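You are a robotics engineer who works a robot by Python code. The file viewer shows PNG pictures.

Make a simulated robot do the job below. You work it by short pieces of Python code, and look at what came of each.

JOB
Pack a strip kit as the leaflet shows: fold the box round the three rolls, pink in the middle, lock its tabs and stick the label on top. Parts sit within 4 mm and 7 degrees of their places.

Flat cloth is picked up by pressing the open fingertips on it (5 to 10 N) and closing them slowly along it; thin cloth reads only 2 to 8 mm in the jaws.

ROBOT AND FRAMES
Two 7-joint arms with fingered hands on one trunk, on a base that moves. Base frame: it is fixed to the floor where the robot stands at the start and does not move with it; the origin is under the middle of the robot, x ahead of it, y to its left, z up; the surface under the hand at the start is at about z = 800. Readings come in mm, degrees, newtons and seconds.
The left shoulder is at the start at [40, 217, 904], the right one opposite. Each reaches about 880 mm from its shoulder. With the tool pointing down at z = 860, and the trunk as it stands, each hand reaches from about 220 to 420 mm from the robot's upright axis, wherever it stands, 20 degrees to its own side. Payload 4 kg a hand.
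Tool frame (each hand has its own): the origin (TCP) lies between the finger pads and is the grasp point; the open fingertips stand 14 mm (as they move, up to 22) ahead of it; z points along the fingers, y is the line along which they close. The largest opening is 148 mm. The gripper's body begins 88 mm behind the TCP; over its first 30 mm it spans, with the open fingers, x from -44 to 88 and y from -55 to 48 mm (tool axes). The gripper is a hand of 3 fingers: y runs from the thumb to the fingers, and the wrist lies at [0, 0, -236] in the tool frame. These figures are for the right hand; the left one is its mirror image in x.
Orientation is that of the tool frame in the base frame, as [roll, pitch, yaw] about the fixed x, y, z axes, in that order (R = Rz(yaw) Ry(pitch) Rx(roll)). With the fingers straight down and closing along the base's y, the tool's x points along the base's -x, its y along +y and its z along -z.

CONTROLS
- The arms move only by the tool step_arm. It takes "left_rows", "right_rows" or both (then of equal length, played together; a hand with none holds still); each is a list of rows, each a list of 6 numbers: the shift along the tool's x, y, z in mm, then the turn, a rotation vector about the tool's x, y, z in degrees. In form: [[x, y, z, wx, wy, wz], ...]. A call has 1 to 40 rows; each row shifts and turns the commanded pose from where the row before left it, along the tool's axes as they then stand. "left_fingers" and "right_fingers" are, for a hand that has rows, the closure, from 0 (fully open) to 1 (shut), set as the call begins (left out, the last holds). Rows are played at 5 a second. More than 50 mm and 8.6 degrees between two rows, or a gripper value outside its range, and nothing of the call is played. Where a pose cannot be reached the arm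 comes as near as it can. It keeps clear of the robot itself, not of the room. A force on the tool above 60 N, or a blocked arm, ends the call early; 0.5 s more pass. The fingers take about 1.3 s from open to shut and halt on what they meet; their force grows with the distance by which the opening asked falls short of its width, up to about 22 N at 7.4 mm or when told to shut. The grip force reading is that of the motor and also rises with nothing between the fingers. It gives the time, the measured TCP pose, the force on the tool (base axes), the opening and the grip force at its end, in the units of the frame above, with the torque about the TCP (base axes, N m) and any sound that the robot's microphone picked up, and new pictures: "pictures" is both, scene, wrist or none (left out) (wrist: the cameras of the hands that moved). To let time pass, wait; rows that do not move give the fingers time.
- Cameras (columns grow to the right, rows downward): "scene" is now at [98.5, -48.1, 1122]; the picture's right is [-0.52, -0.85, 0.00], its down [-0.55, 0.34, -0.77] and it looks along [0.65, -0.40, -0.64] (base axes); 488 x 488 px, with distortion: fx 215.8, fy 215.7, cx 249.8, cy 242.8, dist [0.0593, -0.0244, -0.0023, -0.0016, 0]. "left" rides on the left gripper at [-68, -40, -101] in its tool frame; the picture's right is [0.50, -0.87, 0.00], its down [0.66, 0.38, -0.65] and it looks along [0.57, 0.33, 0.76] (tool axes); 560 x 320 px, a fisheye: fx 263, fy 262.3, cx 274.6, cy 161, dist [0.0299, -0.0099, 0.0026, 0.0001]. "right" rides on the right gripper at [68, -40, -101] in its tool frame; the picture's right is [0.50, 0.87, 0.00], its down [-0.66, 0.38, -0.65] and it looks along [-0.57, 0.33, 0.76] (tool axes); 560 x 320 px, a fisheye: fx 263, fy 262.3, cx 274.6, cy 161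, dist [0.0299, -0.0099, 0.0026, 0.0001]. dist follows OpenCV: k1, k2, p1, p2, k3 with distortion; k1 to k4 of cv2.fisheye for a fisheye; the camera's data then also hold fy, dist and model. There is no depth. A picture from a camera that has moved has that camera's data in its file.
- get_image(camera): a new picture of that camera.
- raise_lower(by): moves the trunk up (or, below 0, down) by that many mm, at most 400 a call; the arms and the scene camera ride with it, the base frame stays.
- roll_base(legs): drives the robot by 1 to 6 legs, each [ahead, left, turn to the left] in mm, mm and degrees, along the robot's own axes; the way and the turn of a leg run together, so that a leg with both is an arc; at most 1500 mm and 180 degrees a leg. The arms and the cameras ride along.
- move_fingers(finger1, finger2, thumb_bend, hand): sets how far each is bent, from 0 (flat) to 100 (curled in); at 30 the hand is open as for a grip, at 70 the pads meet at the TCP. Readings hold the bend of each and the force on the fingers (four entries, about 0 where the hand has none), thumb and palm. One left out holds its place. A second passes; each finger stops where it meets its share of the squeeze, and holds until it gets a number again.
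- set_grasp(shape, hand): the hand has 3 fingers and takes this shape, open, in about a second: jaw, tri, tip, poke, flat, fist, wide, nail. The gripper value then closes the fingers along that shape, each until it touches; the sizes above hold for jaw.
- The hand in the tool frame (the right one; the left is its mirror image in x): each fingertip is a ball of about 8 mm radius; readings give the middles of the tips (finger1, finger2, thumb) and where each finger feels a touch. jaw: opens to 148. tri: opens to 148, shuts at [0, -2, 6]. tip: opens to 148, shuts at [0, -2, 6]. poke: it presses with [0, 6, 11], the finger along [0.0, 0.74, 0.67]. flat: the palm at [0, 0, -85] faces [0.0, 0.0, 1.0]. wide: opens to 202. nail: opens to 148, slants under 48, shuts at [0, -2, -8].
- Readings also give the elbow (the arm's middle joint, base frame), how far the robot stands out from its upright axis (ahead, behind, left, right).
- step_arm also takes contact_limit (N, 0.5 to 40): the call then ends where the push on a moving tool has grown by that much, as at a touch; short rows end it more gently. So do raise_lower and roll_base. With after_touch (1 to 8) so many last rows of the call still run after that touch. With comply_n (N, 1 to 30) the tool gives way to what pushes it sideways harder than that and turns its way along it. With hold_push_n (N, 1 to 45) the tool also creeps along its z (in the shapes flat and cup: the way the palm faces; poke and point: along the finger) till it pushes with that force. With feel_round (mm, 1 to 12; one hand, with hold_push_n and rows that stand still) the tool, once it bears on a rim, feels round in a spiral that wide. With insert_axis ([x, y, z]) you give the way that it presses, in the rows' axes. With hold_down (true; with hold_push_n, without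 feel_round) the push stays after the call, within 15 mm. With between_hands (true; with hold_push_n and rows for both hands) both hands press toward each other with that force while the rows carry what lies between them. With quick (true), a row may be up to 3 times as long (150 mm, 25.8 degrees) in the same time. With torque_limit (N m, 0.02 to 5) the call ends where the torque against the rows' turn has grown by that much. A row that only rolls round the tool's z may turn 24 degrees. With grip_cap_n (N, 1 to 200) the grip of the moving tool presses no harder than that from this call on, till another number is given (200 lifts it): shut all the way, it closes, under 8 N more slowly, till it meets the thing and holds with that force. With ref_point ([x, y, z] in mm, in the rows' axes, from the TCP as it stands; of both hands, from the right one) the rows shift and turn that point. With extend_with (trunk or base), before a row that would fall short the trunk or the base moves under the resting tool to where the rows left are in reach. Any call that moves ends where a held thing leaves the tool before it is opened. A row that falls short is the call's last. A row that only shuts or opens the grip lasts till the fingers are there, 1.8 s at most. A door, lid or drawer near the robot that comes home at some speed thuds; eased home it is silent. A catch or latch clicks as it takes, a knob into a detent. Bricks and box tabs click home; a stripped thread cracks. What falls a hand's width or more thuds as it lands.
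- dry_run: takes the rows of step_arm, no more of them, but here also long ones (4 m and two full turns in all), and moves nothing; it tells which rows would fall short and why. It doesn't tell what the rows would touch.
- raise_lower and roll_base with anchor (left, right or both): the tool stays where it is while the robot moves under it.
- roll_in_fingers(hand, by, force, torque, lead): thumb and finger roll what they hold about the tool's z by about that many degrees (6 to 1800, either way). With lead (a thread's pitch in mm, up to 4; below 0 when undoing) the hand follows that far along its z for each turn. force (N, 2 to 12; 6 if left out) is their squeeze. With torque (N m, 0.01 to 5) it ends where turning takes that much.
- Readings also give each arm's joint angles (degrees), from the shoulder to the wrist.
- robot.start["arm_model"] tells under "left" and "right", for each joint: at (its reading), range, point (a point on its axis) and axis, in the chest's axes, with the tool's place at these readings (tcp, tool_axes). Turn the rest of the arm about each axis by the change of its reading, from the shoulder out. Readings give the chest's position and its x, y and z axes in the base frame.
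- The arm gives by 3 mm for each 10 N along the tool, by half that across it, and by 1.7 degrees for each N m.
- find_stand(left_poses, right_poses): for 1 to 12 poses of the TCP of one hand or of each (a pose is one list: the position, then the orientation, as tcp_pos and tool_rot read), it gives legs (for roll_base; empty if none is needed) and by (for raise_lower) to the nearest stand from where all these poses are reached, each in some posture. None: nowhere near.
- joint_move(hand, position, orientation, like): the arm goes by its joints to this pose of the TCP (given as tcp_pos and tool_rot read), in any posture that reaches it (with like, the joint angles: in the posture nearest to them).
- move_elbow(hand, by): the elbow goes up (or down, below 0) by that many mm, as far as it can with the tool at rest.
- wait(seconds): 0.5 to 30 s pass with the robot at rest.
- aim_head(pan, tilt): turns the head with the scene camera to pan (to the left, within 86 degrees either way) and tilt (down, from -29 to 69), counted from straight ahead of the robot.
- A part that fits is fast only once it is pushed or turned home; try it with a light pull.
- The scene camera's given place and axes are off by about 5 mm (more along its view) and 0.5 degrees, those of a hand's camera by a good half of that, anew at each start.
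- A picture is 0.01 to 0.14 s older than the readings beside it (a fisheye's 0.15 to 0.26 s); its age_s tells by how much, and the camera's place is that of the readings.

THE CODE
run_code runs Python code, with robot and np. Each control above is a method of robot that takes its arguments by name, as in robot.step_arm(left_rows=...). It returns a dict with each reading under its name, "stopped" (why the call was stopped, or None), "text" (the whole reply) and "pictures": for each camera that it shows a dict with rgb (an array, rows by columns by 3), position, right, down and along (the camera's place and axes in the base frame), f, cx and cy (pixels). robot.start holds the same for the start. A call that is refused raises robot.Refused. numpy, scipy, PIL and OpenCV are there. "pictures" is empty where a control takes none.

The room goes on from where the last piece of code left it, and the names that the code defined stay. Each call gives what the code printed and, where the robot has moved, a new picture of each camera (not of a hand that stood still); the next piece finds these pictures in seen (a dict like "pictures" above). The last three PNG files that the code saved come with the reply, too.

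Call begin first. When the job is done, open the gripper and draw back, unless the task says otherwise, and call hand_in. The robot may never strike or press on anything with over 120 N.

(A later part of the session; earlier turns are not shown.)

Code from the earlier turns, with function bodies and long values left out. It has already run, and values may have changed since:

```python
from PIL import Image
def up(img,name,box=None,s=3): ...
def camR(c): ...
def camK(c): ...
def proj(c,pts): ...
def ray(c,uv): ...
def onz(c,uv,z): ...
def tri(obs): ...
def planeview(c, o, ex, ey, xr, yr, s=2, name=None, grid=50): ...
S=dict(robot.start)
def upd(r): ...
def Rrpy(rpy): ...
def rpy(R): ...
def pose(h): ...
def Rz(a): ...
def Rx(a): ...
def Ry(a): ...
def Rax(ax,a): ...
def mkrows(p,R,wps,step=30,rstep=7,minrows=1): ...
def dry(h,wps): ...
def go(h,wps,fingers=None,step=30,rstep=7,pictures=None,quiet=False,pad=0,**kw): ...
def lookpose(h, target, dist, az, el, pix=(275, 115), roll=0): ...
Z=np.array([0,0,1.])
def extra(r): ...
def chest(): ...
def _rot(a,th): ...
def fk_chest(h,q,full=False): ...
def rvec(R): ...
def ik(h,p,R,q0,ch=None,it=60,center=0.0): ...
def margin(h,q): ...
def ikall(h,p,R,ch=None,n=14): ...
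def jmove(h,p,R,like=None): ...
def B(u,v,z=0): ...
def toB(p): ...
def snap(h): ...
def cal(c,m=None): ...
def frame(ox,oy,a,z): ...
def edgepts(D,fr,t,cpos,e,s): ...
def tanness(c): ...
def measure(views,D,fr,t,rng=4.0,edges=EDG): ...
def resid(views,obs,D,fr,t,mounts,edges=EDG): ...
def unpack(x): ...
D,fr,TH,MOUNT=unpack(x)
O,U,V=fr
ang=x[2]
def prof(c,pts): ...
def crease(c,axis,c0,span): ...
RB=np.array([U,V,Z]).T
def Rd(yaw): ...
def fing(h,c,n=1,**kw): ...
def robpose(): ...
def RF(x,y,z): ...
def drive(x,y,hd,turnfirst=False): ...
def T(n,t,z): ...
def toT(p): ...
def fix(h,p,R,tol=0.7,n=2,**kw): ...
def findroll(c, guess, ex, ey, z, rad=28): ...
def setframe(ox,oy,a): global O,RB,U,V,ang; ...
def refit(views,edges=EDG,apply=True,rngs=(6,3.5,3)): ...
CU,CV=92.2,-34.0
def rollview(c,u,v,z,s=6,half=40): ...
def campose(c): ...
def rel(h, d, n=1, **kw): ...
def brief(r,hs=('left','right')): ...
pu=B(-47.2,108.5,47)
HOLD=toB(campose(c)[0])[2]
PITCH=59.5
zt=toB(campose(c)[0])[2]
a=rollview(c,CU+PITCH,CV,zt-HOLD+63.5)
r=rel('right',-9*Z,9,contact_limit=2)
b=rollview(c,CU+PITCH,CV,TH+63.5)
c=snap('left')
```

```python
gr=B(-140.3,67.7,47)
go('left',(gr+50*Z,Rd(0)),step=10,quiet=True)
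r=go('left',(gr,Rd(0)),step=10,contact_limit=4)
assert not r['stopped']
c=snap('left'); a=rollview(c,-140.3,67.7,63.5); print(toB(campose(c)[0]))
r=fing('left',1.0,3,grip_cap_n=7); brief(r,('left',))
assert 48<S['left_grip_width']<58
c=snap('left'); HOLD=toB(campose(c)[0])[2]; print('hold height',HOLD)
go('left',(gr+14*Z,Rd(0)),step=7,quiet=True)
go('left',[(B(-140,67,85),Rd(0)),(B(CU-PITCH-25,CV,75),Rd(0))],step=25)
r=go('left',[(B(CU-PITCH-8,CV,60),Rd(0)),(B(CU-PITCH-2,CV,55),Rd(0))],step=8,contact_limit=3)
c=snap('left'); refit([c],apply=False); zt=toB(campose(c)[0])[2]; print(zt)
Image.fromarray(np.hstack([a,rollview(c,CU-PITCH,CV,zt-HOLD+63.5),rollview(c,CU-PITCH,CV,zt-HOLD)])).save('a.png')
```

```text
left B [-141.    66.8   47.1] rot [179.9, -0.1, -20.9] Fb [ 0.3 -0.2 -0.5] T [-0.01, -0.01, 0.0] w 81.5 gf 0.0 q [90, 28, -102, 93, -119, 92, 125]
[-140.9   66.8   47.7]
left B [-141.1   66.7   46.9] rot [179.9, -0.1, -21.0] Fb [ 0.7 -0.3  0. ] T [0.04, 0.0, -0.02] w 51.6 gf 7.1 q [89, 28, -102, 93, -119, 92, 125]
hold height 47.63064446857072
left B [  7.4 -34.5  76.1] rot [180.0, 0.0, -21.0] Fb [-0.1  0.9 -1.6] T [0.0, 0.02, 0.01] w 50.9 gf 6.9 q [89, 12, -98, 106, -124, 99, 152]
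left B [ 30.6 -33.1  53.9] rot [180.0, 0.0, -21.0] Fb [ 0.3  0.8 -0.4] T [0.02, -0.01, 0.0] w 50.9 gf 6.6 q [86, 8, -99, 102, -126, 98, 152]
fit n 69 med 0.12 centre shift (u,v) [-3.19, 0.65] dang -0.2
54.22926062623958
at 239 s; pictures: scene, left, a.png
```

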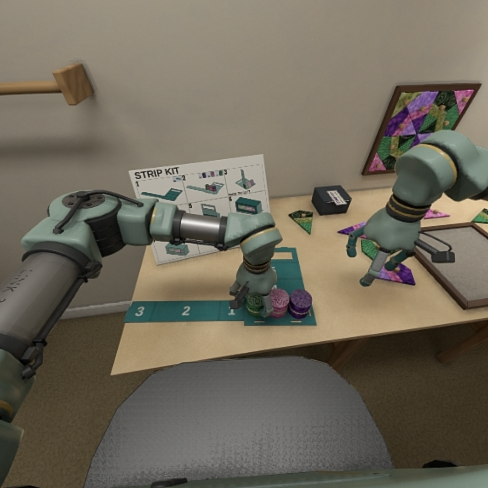

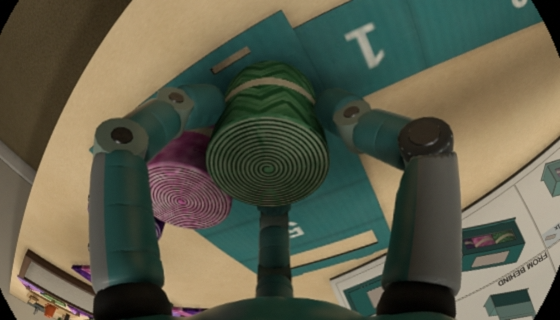

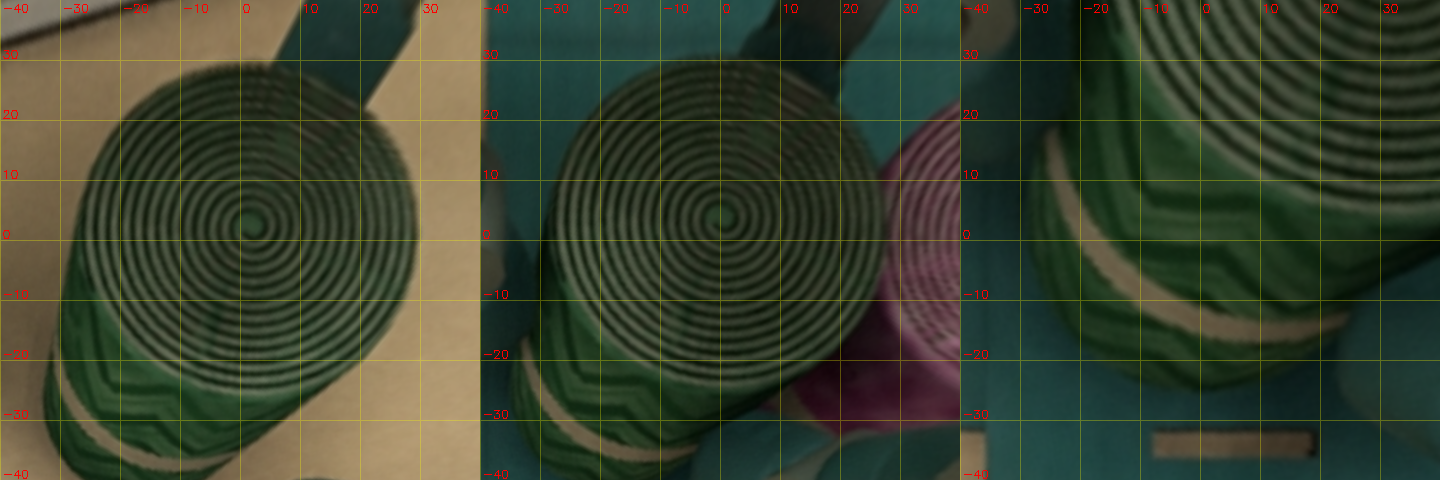

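```python
FR_R=(O[0],O[1],ang)
refit([c])
rel('left',-3.3*U-2.3*V,2,pad=1)
c=snap('left'); refit([c]); zt=toB(campose(c)[0])[2]; print(zt)
a=rollview(c,CU-PITCH,CV,zt-HOLD+63.5); b=rollview(c,CU-PITCH,CV,zt-HOLD); d=rollview(c,CU,CV,TH+63.5)
Image.fromarray(np.hstack([a,b,d])).save('a.png')
planeview(cal(c),B(0,0,TH),U,V,(-80,120),(-90,40),6,'b.png',grid=10);
```

```text
fit n 69 med 0.12 centre shift (u,v) [-3.19, 0.65] dang -0.2
fit n 72 med 0.15 centre shift (u,v) [1.11, -0.07] dang -0.03
54.63883070257816
at 241 s; pictures: scene, left, a.png, b.png
```

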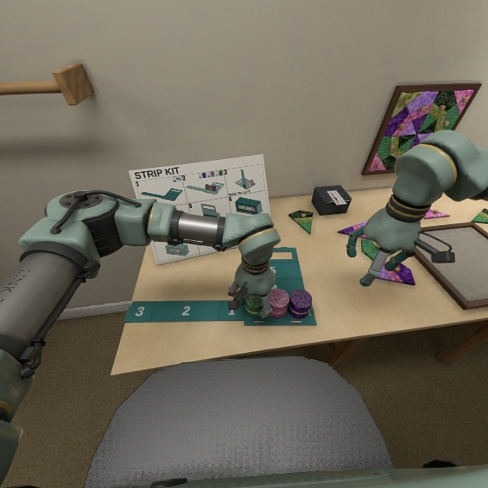

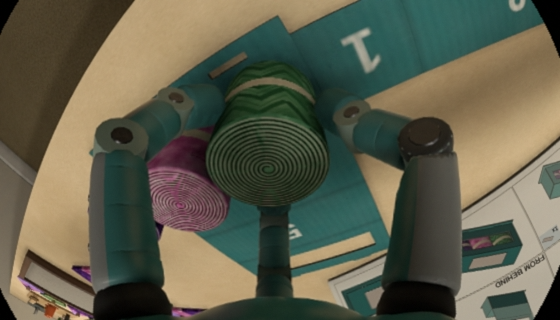

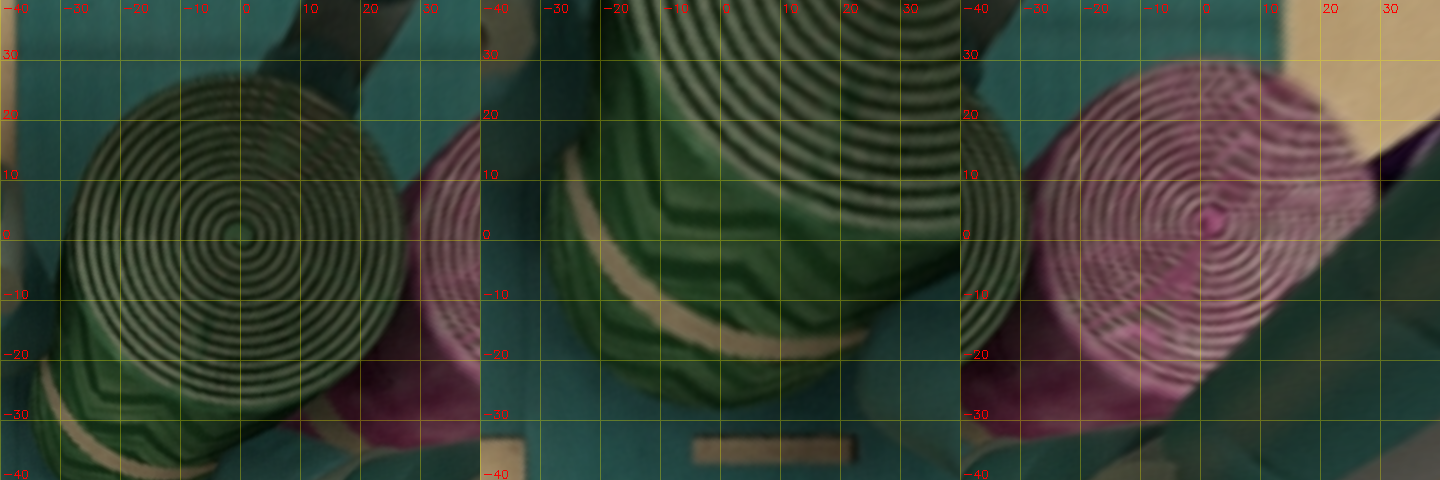

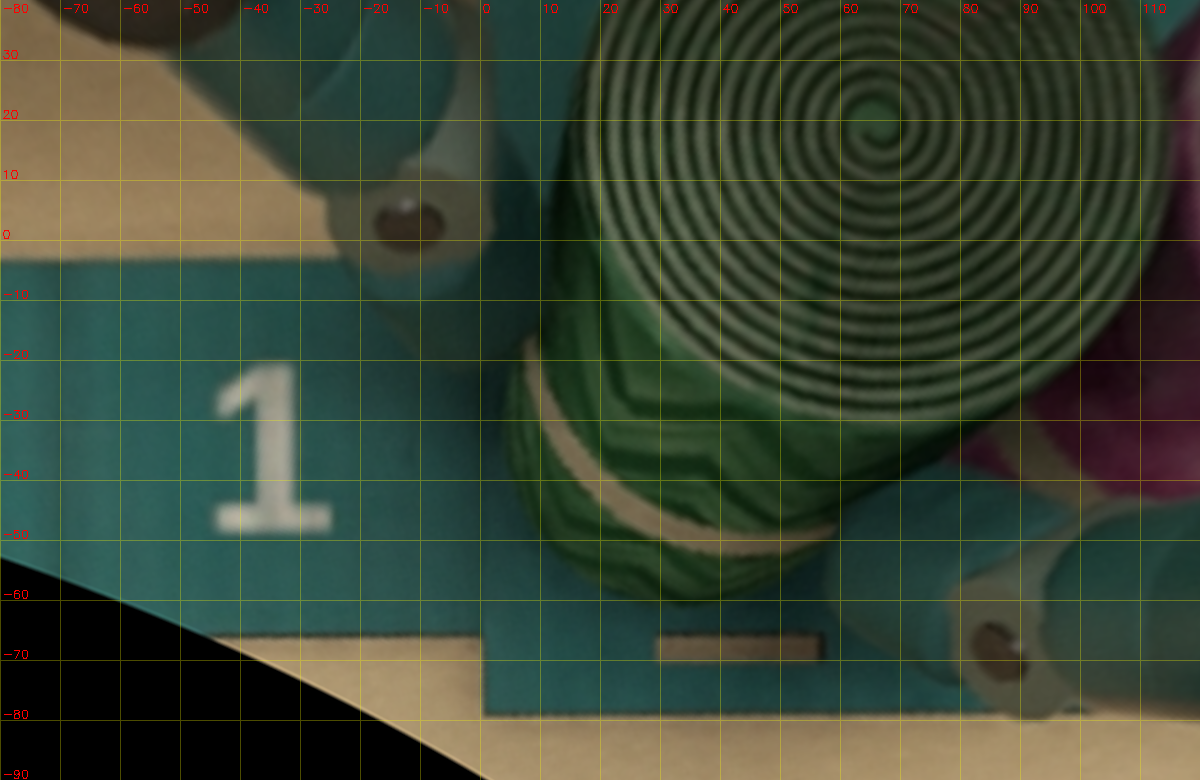

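```python
r=rel('left',-9*Z,9,contact_limit=2); brief(r,('left',))
assert r['stopped']
fing('left',0.57,2); fing('left',0.5,2)
rel('left',85*Z,6)
fing('left',0.0,1)
RV=[]
for a in[(B(80,-34,40),260,-70,80),(B(92,-34,40),260,-30,65)]:
    t=lookpose('left',*a,pix=(275,130)); print(toB(t[0]))
    go('left',t,step=30); RV.append(snap('left'))
go('left',(B(-200,-40,170),Rd(0)),step=40)
t=lookpose('right',B(92,-34,40),260,0,78,pix=(275,130)); go('right',t,step=35,fingers=0.0); RV.append(snap('right'))
ims=[]
for c in RV:
    refit([c]); ims.append(planeview(cal(c),B(0,0,TH+63.5),U,V,(-10,200),(-70,0),5.5,grid=10))
Image.fromarray(np.vstack(ims)).save('a.png')
```

```text
left B [ 29.5 -37.2  50.3] rot [180.0, 0.0, -21.0] Fb [-0.4  0.3  1. ] T [0.01, 0.02, 0.01] w 51.0 gf 7.2 q [86, 8, -99, 103, -126, 98, 153]
  >> stopped in row 8 (left hand): the force on the tool changed by as much as was asked; the commanded pose now lies on the row's line, as far along as the tool got
[ 69.3 -43.6 171.6]
left B [ 69.2 -43.  172.5] rot [-167.4, 20.6, -37.7] Fb [0.3 0.4 0.5] T [0.0, 0.05, 0.01] w 147.7 gf 0.2 q [104, -12, -105, 72, -103, 122, 106]
[ 84.8 -81.4 163.4]
left B [ 84.  -81.8 163.4] rot [-175.4, 7.7, 0.5] Fb [-0.4 -0.5 -0.7] T [0.0, 0.02, 0.0] w 147.7 gf 0.1 q [95, 0, -90, 97, -112, 110, 170]
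left B [-199.5  -39.9  169. ] rot [179.7, 0.4, -21.1] Fb [ 0.   0.8 -0.4] T [0.0, -0.03, 0.01] w 147.7 gf 0.0 q [102, 45, -98, 120, -115, 104, 129]
right B [ 96.5 -51.5 171.7] rot [-168.6, -18.7, 148.1] Fb [0.1 0.6 0.6] T [-0.02, -0.02, -0.01] w 146.9 gf 0.1 q [91, 24, -86, 102, -117, 132, 134]
fit n 91 med 0.04 centre shift (u,v) [0.92, 0.99] dang 0.18
fit n 68 med 0.09 centre shift (u,v) [-1.46, -1.19] dang -0.01
fit n 80 med 0.05 centre shift (u,v) [2.83, -0.5] dang -0.01
at 258 s; pictures: scene, right, left, a.png
```

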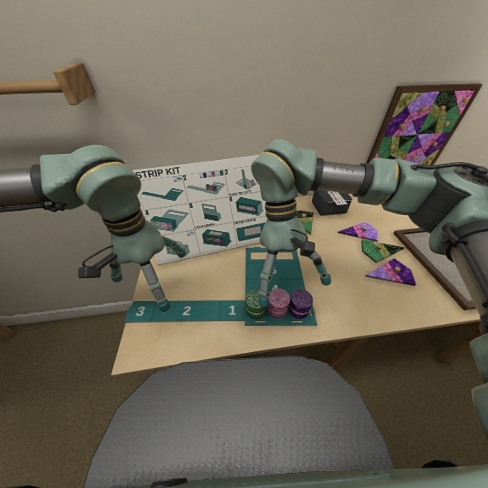

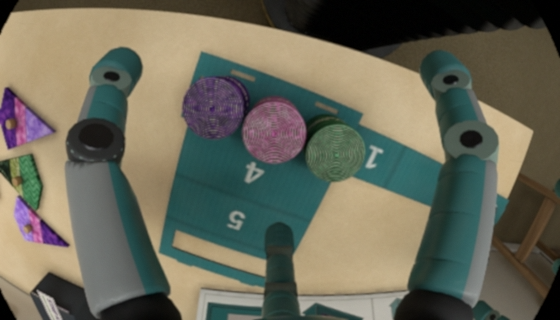

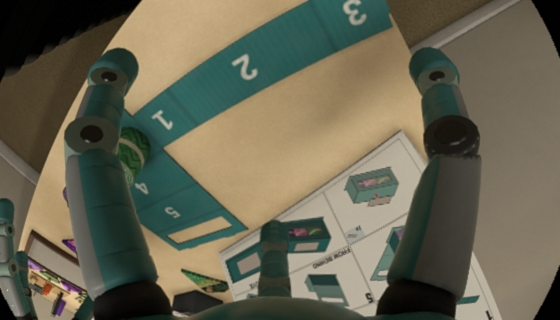

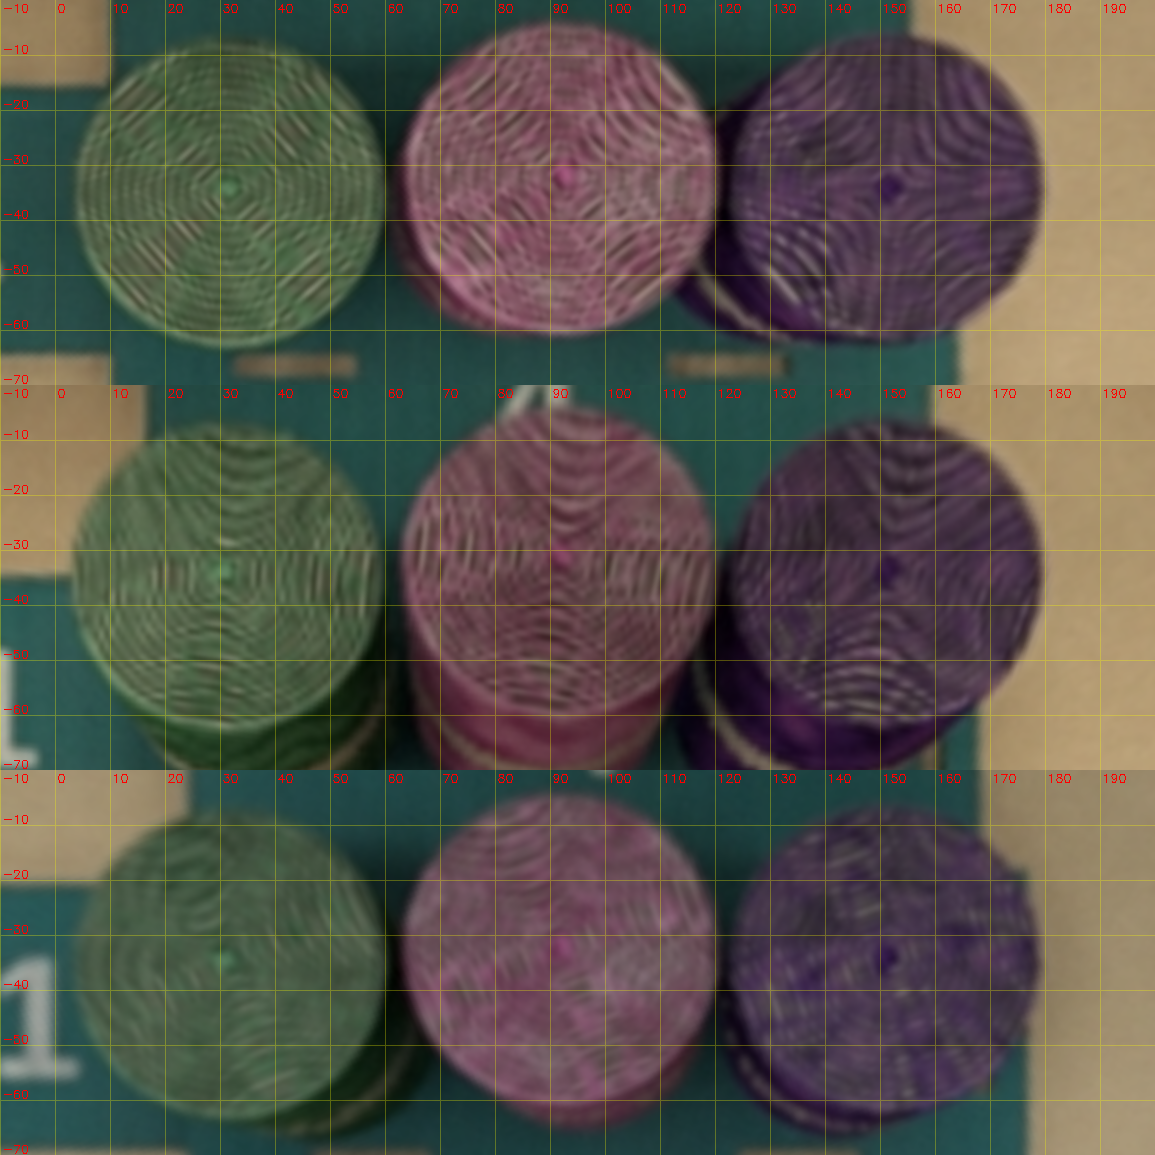

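```python
O_START=(O.copy(),U.copy(),V.copy())
go('right',[(B(120,90,130),Rd(180))],step=30,fingers=0.6,pad=2)
go('right',[(B(120,90,30),Rd(180))],step=20,pad=1)
r=rel('right',-20*Z,10,contact_limit=3); brief(r,('right',)); print(S['right_finger forces'])
assert r['stopped']
r=rel('right',-10*U,5,hold_push_n=4,pad=1); brief(r,('right',)); print(S['right_finger forces'])
c=snap('left'); refit([c],apply=False,rngs=(13,6,3))
```

```text
right B [121.9  89.5 129.7] rot [-179.9, -0.1, 158.7] Fb [ 0.3 -0.3  0.7] T [-0.01, 0.03, -0.03] w 59.9 gf 0.0 q [89, 30, -87, 92, -128, 112, 119]
right B [116.6  89.6  29.6] rot [-179.9, -0.1, 158.8] Fb [ 0.4 -0.2  0.4] T [-0.02, 0.0, 0.0] w 58.6 gf 0.2 q [78, 28, -89, 89, -133, 103, 122]
right B [119.1  88.9  18.3] rot [180.0, -0.1, 158.8] Fb [-0.2  0.9  0.9] T [0.03, -0.02, 0.02] w 59.4 gf 0.0 q [77, 28, -89, 88, -134, 102, 122]
  >> stopped in row 8 (right hand): the force on the tool changed by as much as was asked; the commanded pose now lies on the row's line, as far along as the tool got
[0.4, 0.9, 0.1, 0.1, 0.1, 0.1]
right B [108.6  89.3  16.4] rot [179.7, 0.2, 159.1] Fb [2.  0.6 5.4] T [0.05, -0.01, -0.01] w 59.8 gf 0.0 q [77, 27, -89, 88, -134, 102, 122]
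[2.2, 2.6, 0.0, 0.1, 0.0, 0.0]
fit n 78 med 0.07 centre shift (u,v) [-1.77, 0.59] dang 0.04
at 267 s; pictures: scene, right
```

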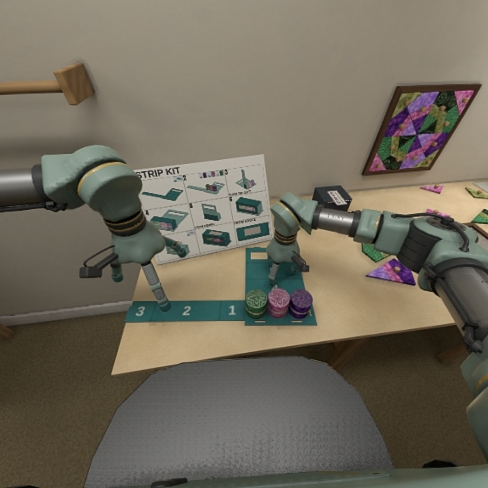

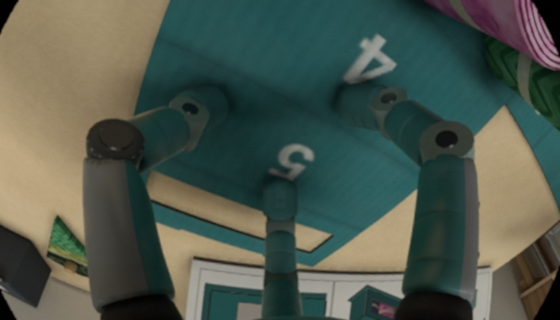

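```python
rel('right',25*Z,3)
go('right',[(B(140,90,120),Rd(180))],step=25,fingers=0.3,pad=1)
Rp=Rax(V,6)@Rd(180)
th=np.array([0,-59.5,6.])
print('tips rel',[ (RB.T@Rp@np.array(t)).round(1) for t in S['right_fingertips']])
tipw=B(214,-32,22); ptc=tipw-Rp@th
go('right',[(ptc+95*Z,Rp)],step=25)
r=go('right',[(ptc,Rp)],step=10,contact_limit=3)
def tips(h):
    p,R=pose(h); return toB(p+np.array(S[h+'_fingertips'])@R.T)
print(tips('right'))
assert not r['stopped']
r=rel('right',-20*Z,14,contact_limit=2); brief(r,('right',)); print(tips('right'),S['right_finger forces'])
```

```text
right B [140.9  89.2 119.4] rot [-179.7, 0.1, 159.2] Fb [0.1 0.8 0.2] T [0.0, 0.0, 0.02] w 101.2 gf 0.1 q [88, 32, -88, 93, -128, 111, 118]
tips rel [array([-30.6, -51.9,  -2.7]), array([-29.8,  50.7,  -2.8]), array([ 58.7,  -0. , -12.8])]
right B [157.4 -31.2 131.3] rot [173.9, -0.5, 158.6] Fb [-0.9 -0.   0.1] T [-0.02, -0.01, -0.02] w 101.3 gf 0.1 q [82, 45, -80, 123, -127, 111, 135]
right B [152.6 -32.8  34.4] rot [173.8, 0.1, 158.9] Fb [-0.5  0.4 -0.6] T [0.01, -0.04, -0.01] w 101.3 gf 0.0 q [71, 44, -84, 121, -136, 102, 137]
[[122.  -84.6  31.7]
 [122.9  18.   31.8]
 [211.2 -32.8  21.4]]
right B [151.2 -31.7  19.2] rot [173.9, 0.1, 158.9] Fb [-0.2 -0.1  1.2] T [-0.01, 0.04, 0.02] w 101.3 gf 0.1 q [69, 44, -84, 120, -138, 101, 137]
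  >> stopped in row 12 (right hand): the force on the tool changed by as much as was asked; the commanded pose now lies on the row's line, as far along as the tool got
[[120.6 -83.5  16.4]
 [121.5  19.1  16.5]
 [209.9 -31.7   6.3]] [0.0, 0.0, 0.1, 0.0, 0.6, 0.1]
at 278 s; pictures: scene, right
```

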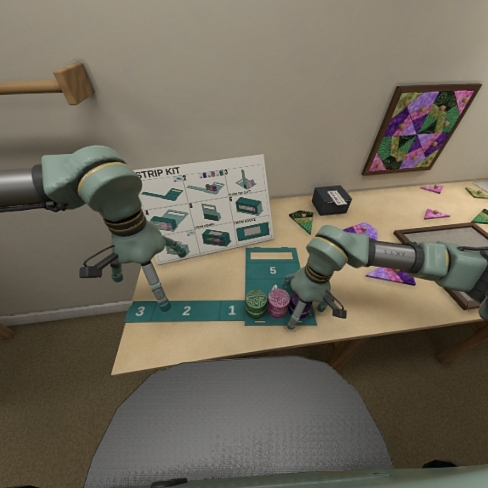

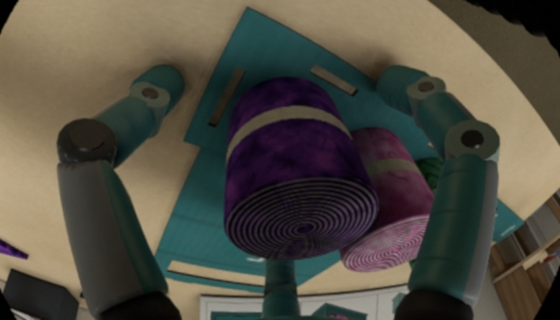

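```python
r=rel('right',-15*U+0.2*Z,10,contact_limit=3); brief(r,('right',)); print(tips('right'),S['right_finger forces'])
c=snap('left'); refit([c],apply=False,rngs=(13,6,3))
planeview(cal(c),B(0,0,TH),U,V,(-380,-200),(-90,30),5,'a.png',grid=10);
```

```text
right B [138.7 -31.7  19.2] rot [174.1, 0.0, 158.8] Fb [ 1.2 -0.4  1.4] T [-0.1, -0.01, 0.02] w 103.8 gf 0.0 q [69, 42, -84, 119, -138, 102, 138]
[[108.  -83.5  16.4]
 [109.1  19.1  16.3]
 [199.2 -31.7   7.7]] [0.0, 0.0, 0.0, 0.1, 1.2, 0.0]
fit n 79 med 0.07 centre shift (u,v) [-1.79, -0.18] dang -0.04
at 281 s; pictures: scene, right, a.png
```

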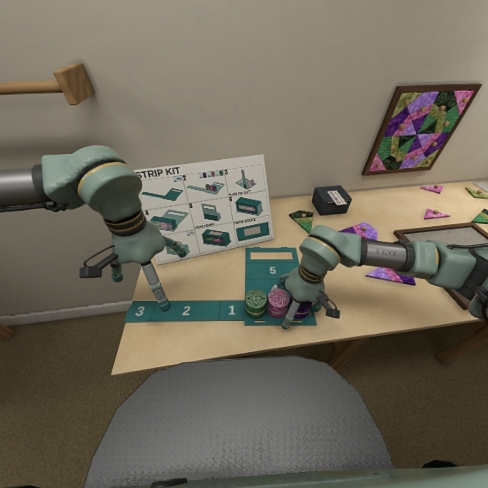

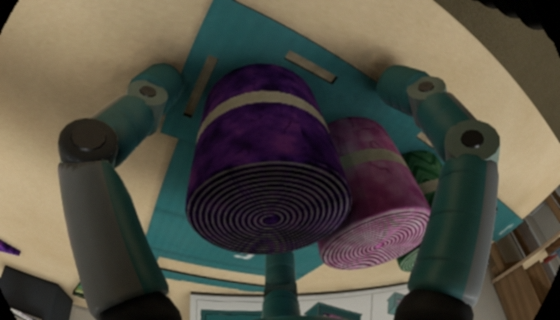

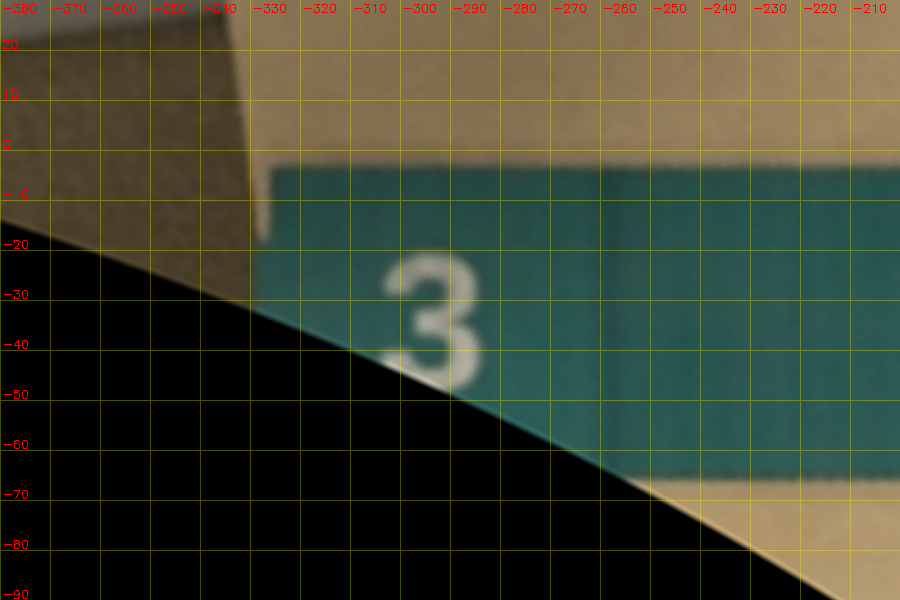

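```python
c0=c
for i in range(2):
    r=rel('right',-3*U,3,contact_limit=3,pad=3); brief(r,('right',)); print(tips('right')[2],S['right_finger forces'])
    c=snap('left'); refit([c],apply=False,rngs=(13,6,3))
    if r['stopped']: break
planeview(cal(c),B(0,0,TH),U,V,(-380,-200),(-90,30),5,'a.png',grid=10);
```

```text
right B [134.7 -31.7  20.4] rot [174.1, 0.1, 158.9] Fb [ 0.3 -0.7  1.4] T [-0.08, 0.01, 0.01] w 103.5 gf 0.0 q [69, 41, -84, 119, -138, 102, 139]
[193.4 -31.6   7.6] [0.1, 0.1, 0.0, 0.0, 1.4, 0.0]
fit n 79 med 0.05 centre shift (u,v) [24.38, 0.03] dang -0.19
right B [131.5 -32.3  21.8] rot [174.2, 0.1, 159.0] Fb [ 0.8 -0.2  2.5] T [-0.12, 0.04, 0.02] w 103.6 gf 0.0 q [70, 41, -84, 119, -138, 102, 139]
[190.2 -32.1   9.1] [0.0, 0.1, 0.0, 0.0, 2.0, 0.1]
fit n 79 med 0.06 centre shift (u,v) [26.45, 0.15] dang -0.18
at 285 s; pictures: scene, right, a.png
```

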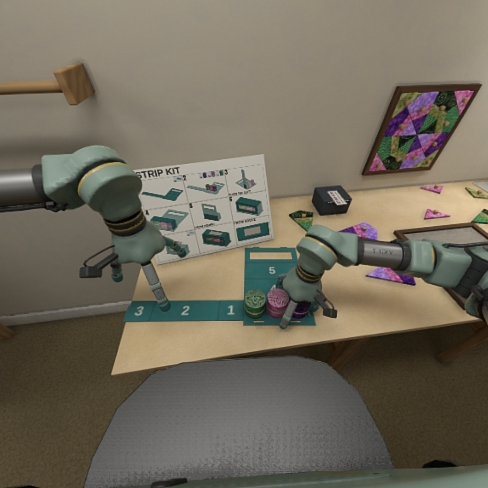

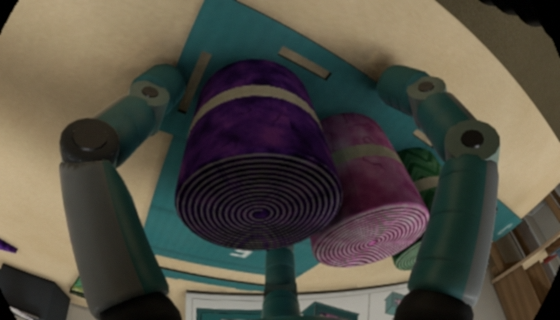

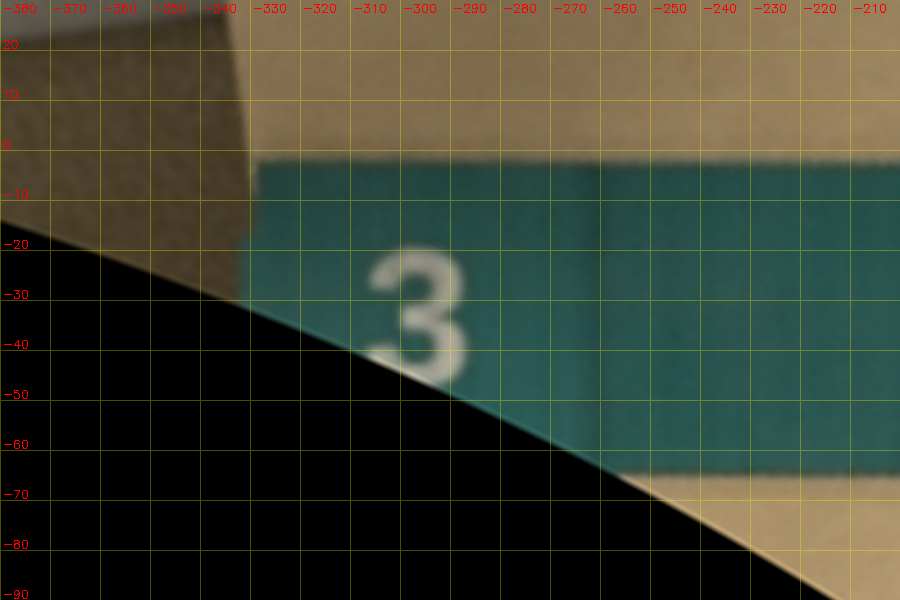

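```python
rel('right',16*U+4*Z,4)
r=rel('right',-12*Z,10,contact_limit=2); brief(r,('right',)); print(tips('right')[2])
r=rel('right',-16*U,10,hold_push_n=4,pad=2); brief(r,('right',)); print(tips('right')[2],S['right_finger forces'])
c=snap('left')
planeview(cal(c),B(0,0,TH),U,V,(-380,-200),(-90,30),5,'a.png',grid=10);
c=robot.get_image(camera='right')['pictures']['right']; c['hand']='right'
planeview(cal(c),B(0,0,TH),U,V,(100,240),(-90,30),5,'b.png',grid=10);
```

```text
right B [147.6 -30.8  20.1] rot [174.1, 0.1, 158.9] Fb [-0.1  0.1 -0.3] T [-0.01, 0.03, 0.02] w 103.1 gf 0.1 q [69, 43, -84, 120, -138, 101, 137]
  >> stopped in row 6 (right hand): the force on the tool changed by as much as was asked; the commanded pose now lies on the row's line, as far along as the tool got
[206.3 -30.8   7.3]
right B [132.8 -30.9  19.3] rot [174.4, 0.0, 158.8] Fb [ 2.6 -0.4  3.6] T [-0.25, 0.11, -0.03] w 103.5 gf 0.0 q [69, 40, -84, 119, -139, 102, 139]
[191.6 -31.    6.8] [0.0, 0.0, 0.0, 0.0, 4.0, 0.1]
at 291 s; pictures: scene, a.png, b.png
```

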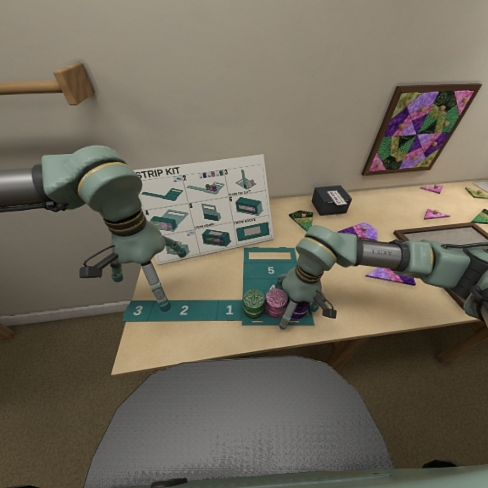

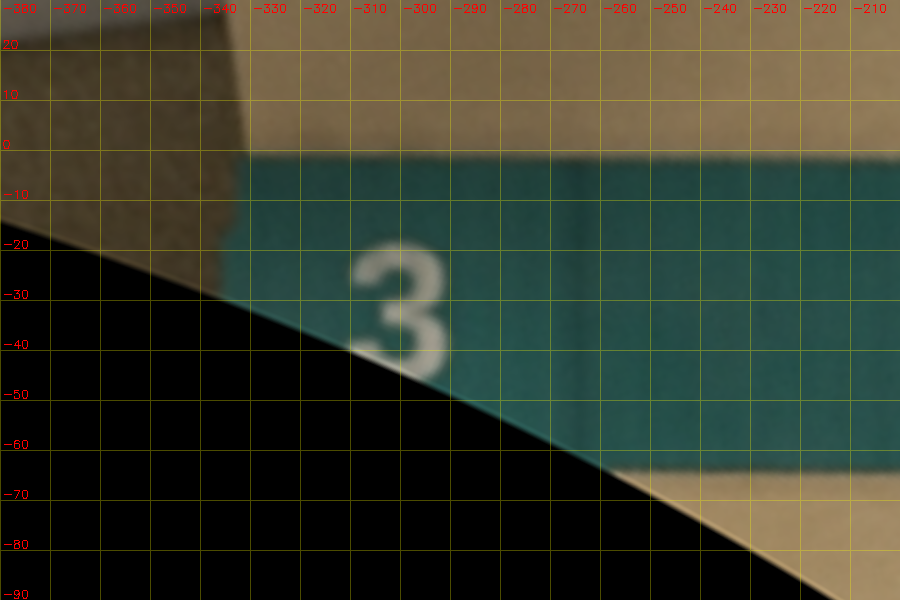

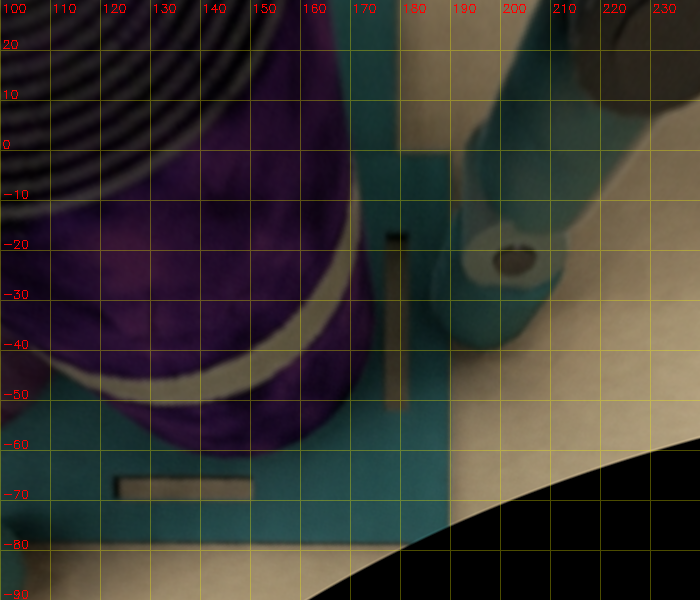

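```python
def getc(h):
    c=dict(robot.get_image(camera=h)['pictures'][h]); c['hand']=h; c['pose']=pose(h); return c
ims=[]
for i in range(2):
    r=rel('right',-11*U,7,hold_push_n=4,pad=1); brief(r,('right',)); tp=tips('right')[2]; print(tp,S['right_finger forces'])
    c=getc('right'); ims.append(planeview(cal(c),B(0,0,TH),U,V,(80,220),(-90,30),4,grid=10))
    if tp[2]>9.3 or r['stopped']: break
Image.fromarray(np.hstack(ims)).save('b.png')
c=snap('left')
planeview(cal(c),B(0,0,TH),U,V,(-380,-200),(-90,30),5,'a.png',grid=10);
```

```text
right B [121.2 -32.1  19.8] rot [174.4, 0.1, 159.0] Fb [ 1.8 -1.1  3.5] T [-0.17, 0.1, 0.02] w 103.6 gf 0.1 q [69, 39, -84, 119, -139, 103, 140]
[180.  -31.9   7.3] [0.0, 0.0, 0.0, 0.0, 3.5, 0.0]
right B [111.1 -32.5  18.8] rot [174.3, 0.1, 158.9] Fb [ 1.8 -0.6  3.6] T [-0.21, 0.07, 0.02] w 103.4 gf 0.0 q [69, 37, -85, 118, -140, 104, 141]
[169.9 -32.5   6.2] [0.0, 0.0, 0.0, 0.0, 4.2, 0.0]
at 296 s; pictures: scene, right, b.png, a.png
```

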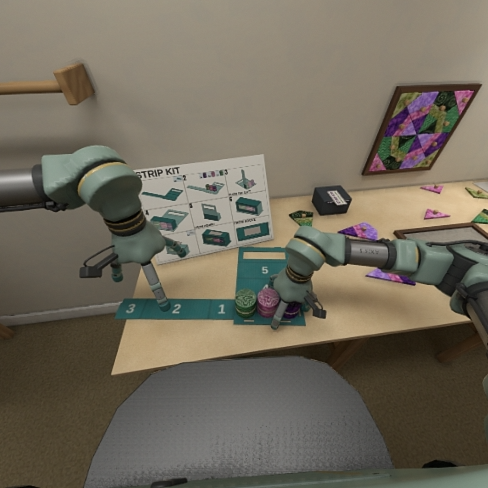

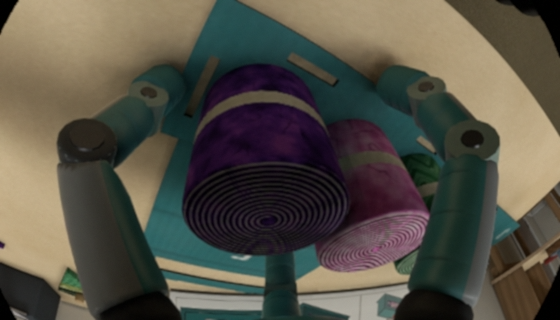

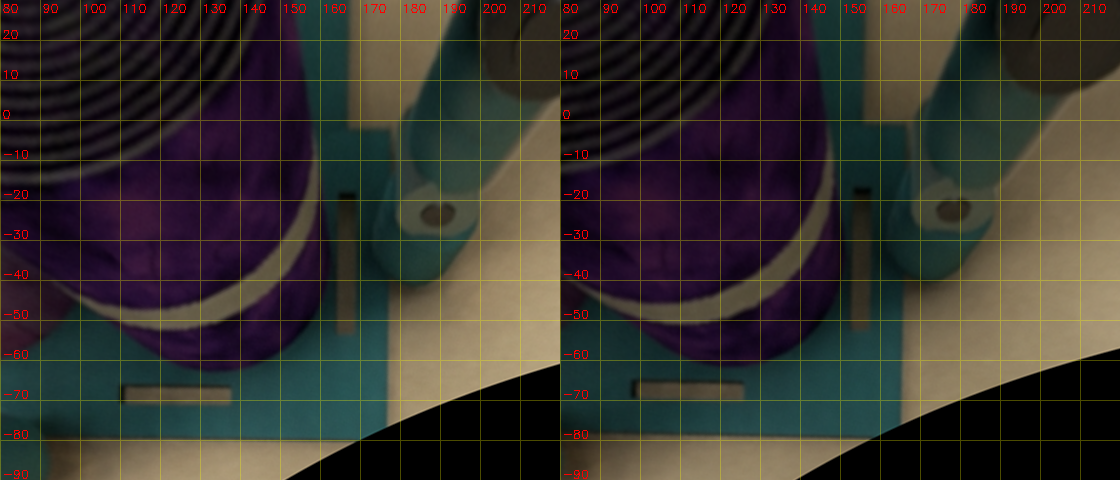

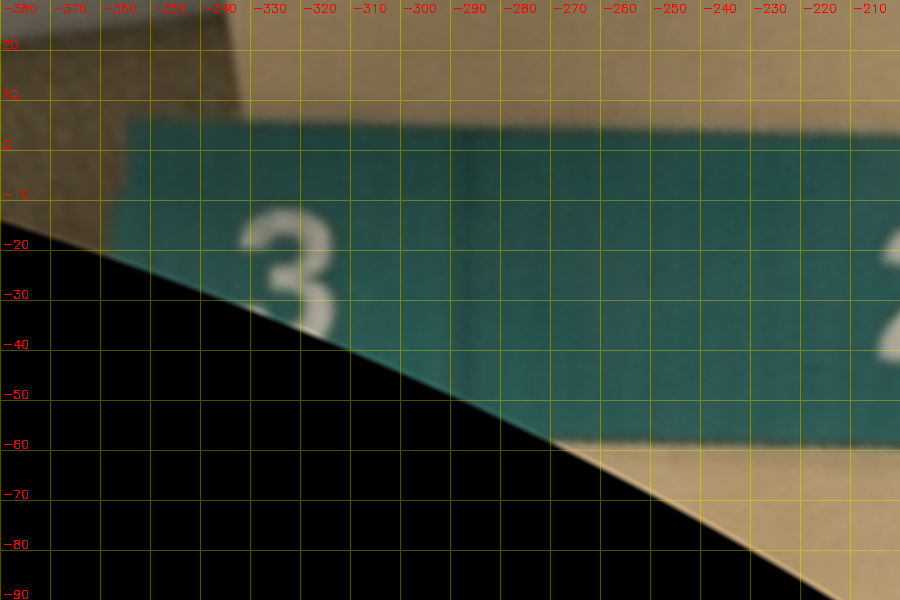

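```python
rel('right',6*U+3*Z,2); rel('right',105*Z,7)
o_=B(-30,2); setframe(o_[0],o_[1],ang-1.3)
t=lookpose('right',B(92,-10,30),290,-5,78,pix=(275,130)); go('right',t,step=30,fingers=0.0); cR=snap('right')
t=lookpose('left',B(-230,-34,0),270,-60,75,pix=(275,130)); go('left',t,step=30); cL=snap('left')
refit([cR],rngs=(8,4,3)); refit([cL],apply=False,rngs=(5,3))
planeview(cal(cR),B(0,0,TH),U,V,(-100,240),(-100,260),3,'a.png',grid=20)
planeview(cal(cR),B(0,0,TH+63.5),U,V,(-10,200),(-70,0),5.5,'b.png',grid=10)
planeview(cal(cL),B(0,0,0),U,V,(-360,-200),(-110,30),5,'c.png',grid=10);
```

```text
right B [ 97.3 -34.5 189.6] rot [-168.5, -19.1, 143.3] Fb [-0.4  0.5 -0.8] T [0.01, 0.01, -0.03] w 148.2 gf 0.0 q [92, 20, -85, 95, -117, 134, 136]
left B [-246.8  -55.4  138.8] rot [-169.8, 16.5, -28.3] Fb [0.6 0.2 0.2] T [-0.02, -0.01, 0.0] w 147.7 gf 0.0 q [105, 43, -112, 109, -114, 115, 103]
fit n 68 med 0.05 centre shift (u,v) [1.39, 3.05] dang 0.14
fit n 84 med 0.05 centre shift (u,v) [31.02, -1.21] dang 0.07
at 303 s; pictures: scene, right, left, a.png, b.png, c.png
```

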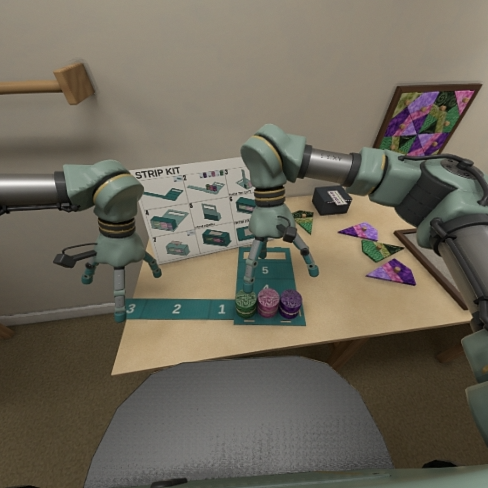

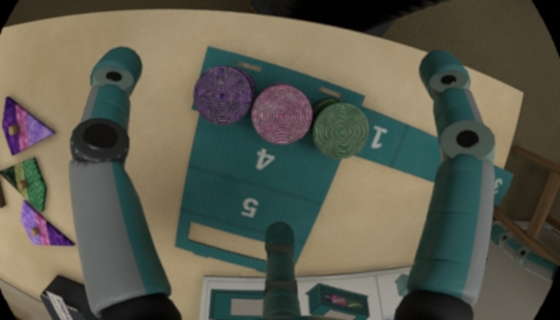

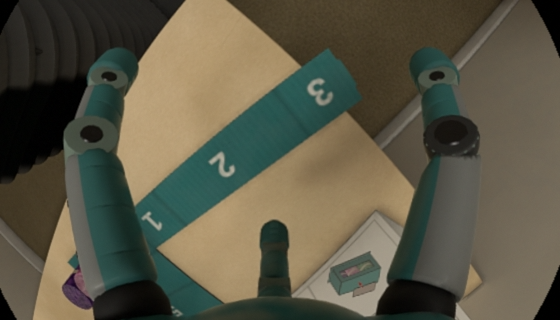

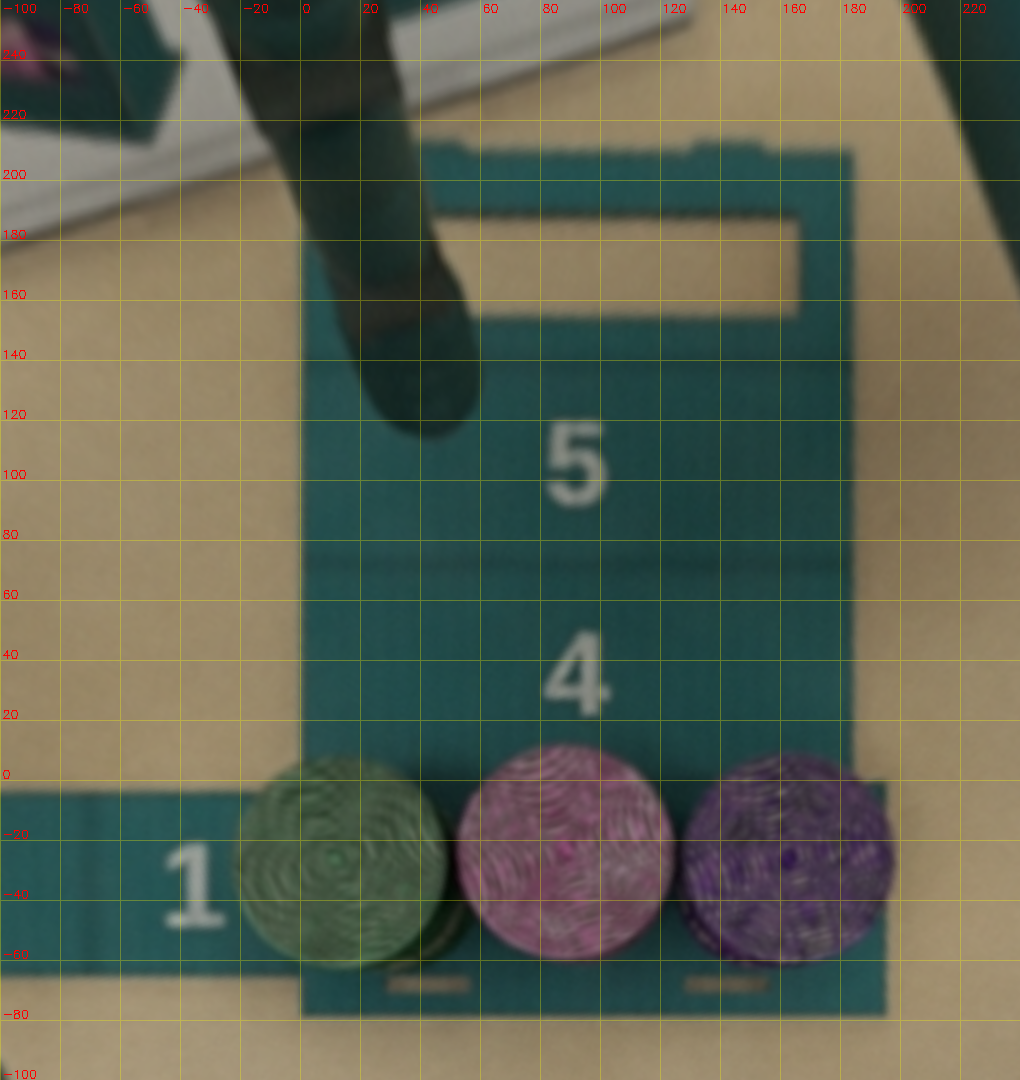

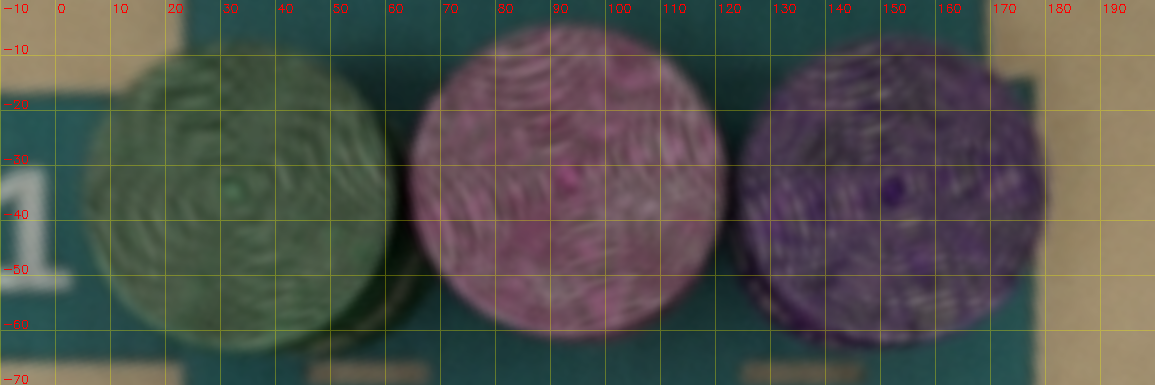

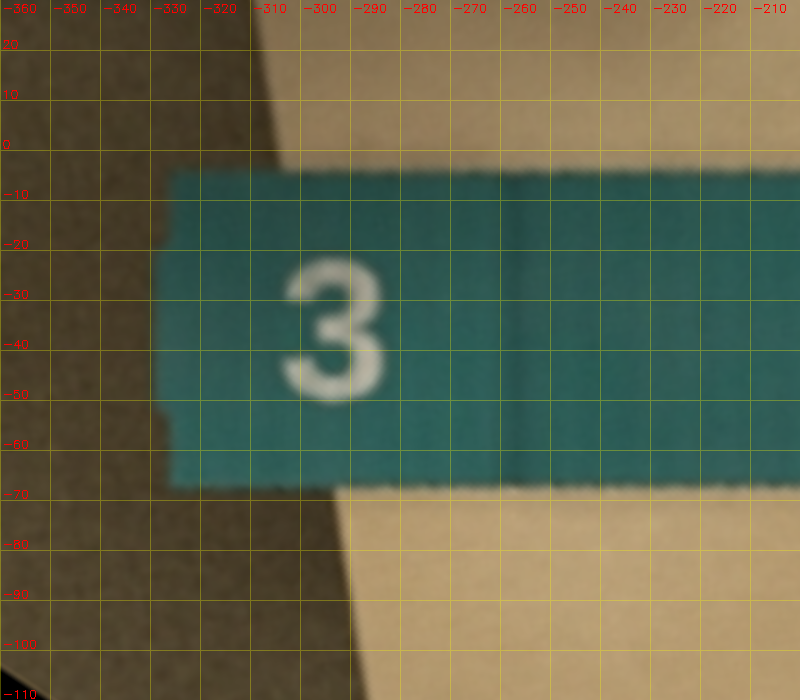

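```python
def Rpeg(yaw,tilt):
    d=RB@np.array([np.cos(np.radians(yaw)),np.sin(np.radians(yaw)),0]); s,c_=np.sin(np.radians(tilt)),np.cos(np.radians(tilt))
    z=s*d-c_*Z; y=c_*d+s*Z; return np.array([np.cross(y,z),y,z]).T
go('right',[(B(130,95,130),Rd(240))],step=30,fingers=0.6,pad=1)
go('right',[(B(130,95,30),Rd(240))],step=20,pad=1)
r=rel('right',-20*Z,10,contact_limit=3); assert r['stopped']
r=upd(robot.step_arm(right_rows=[[0]*6]*4,hold_push_n=6,hold_down=True)); brief(r,('right',))
upd(robot.set_grasp(shape='poke',hand='left')); print(S['left_fingertips'])
PEG=np.array([0,2,5.]); Rq=Rpeg(0,42)
def pegpose(u,v,z,R): return (B(u,v,z)-R@PEG,R)
arc=[pegpose(-313*np.cos(np.radians(a))-9*np.sin(np.radians(a))*-1,-35,313*np.sin(np.radians(a))-9*np.cos(np.radians(a)),Rq) for a in range(0,91,15)]
wp=[pegpose(-375,-35,90,Rq),pegpose(-375,-35,-12,Rq),pegpose(-313,-35,-12,Rq)]
print(dry('left',wp+arc))
upd(robot.aim_head(pan=12,tilt=42))
go('left',wp[:1],step=30)
```

```text
right B [132.1  94.1 129.9] rot [-179.8, -0.3, -142.3] Fb [ 0.6  0.  -0.1] T [0.0, -0.02, 0.04] w 58.8 gf 0.2 q [94, 26, -95, 89, -120, 106, 63]
right B [129.1  96.   30.8] rot [179.9, 0.1, -142.2] Fb [ 0.6  0.  -0.3] T [0.01, 0.01, 0.02] w 59.1 gf 0.0 q [84, 25, -96, 86, -125, 97, 66]
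right B [129.5  95.3  17. ] rot [179.8, -0.1, -142.3] Fb [-0.5 -0.1  6.7] T [-0.07, 0.18, -0.01] w 59.6 gf 0.0 q [82, 25, -96, 85, -125, 96, 66]
[[-14.6, 7.9, -28.0], [15.5, 9.0, -30.4], [0.0, 4.4, 5.1]]
every row is in reach
left fingertips at the last pose, as now bent (base frame): [[331.0, -153.0, 1143.0], [359.0, -164.0, 1146.0], [337.0, -178.0, 1116.0]]
left B [-381.2  -35.7   91.7] rot [137.9, -0.2, -22.3] Fb [ 0.2 -0.1 -0.7] T [0.01, 0.02, 0.01] w 0.0 gf 0.0 q [83, 72, -97, 78, -74, 94, 54]
at 317 s; pictures: scene, right, left
```

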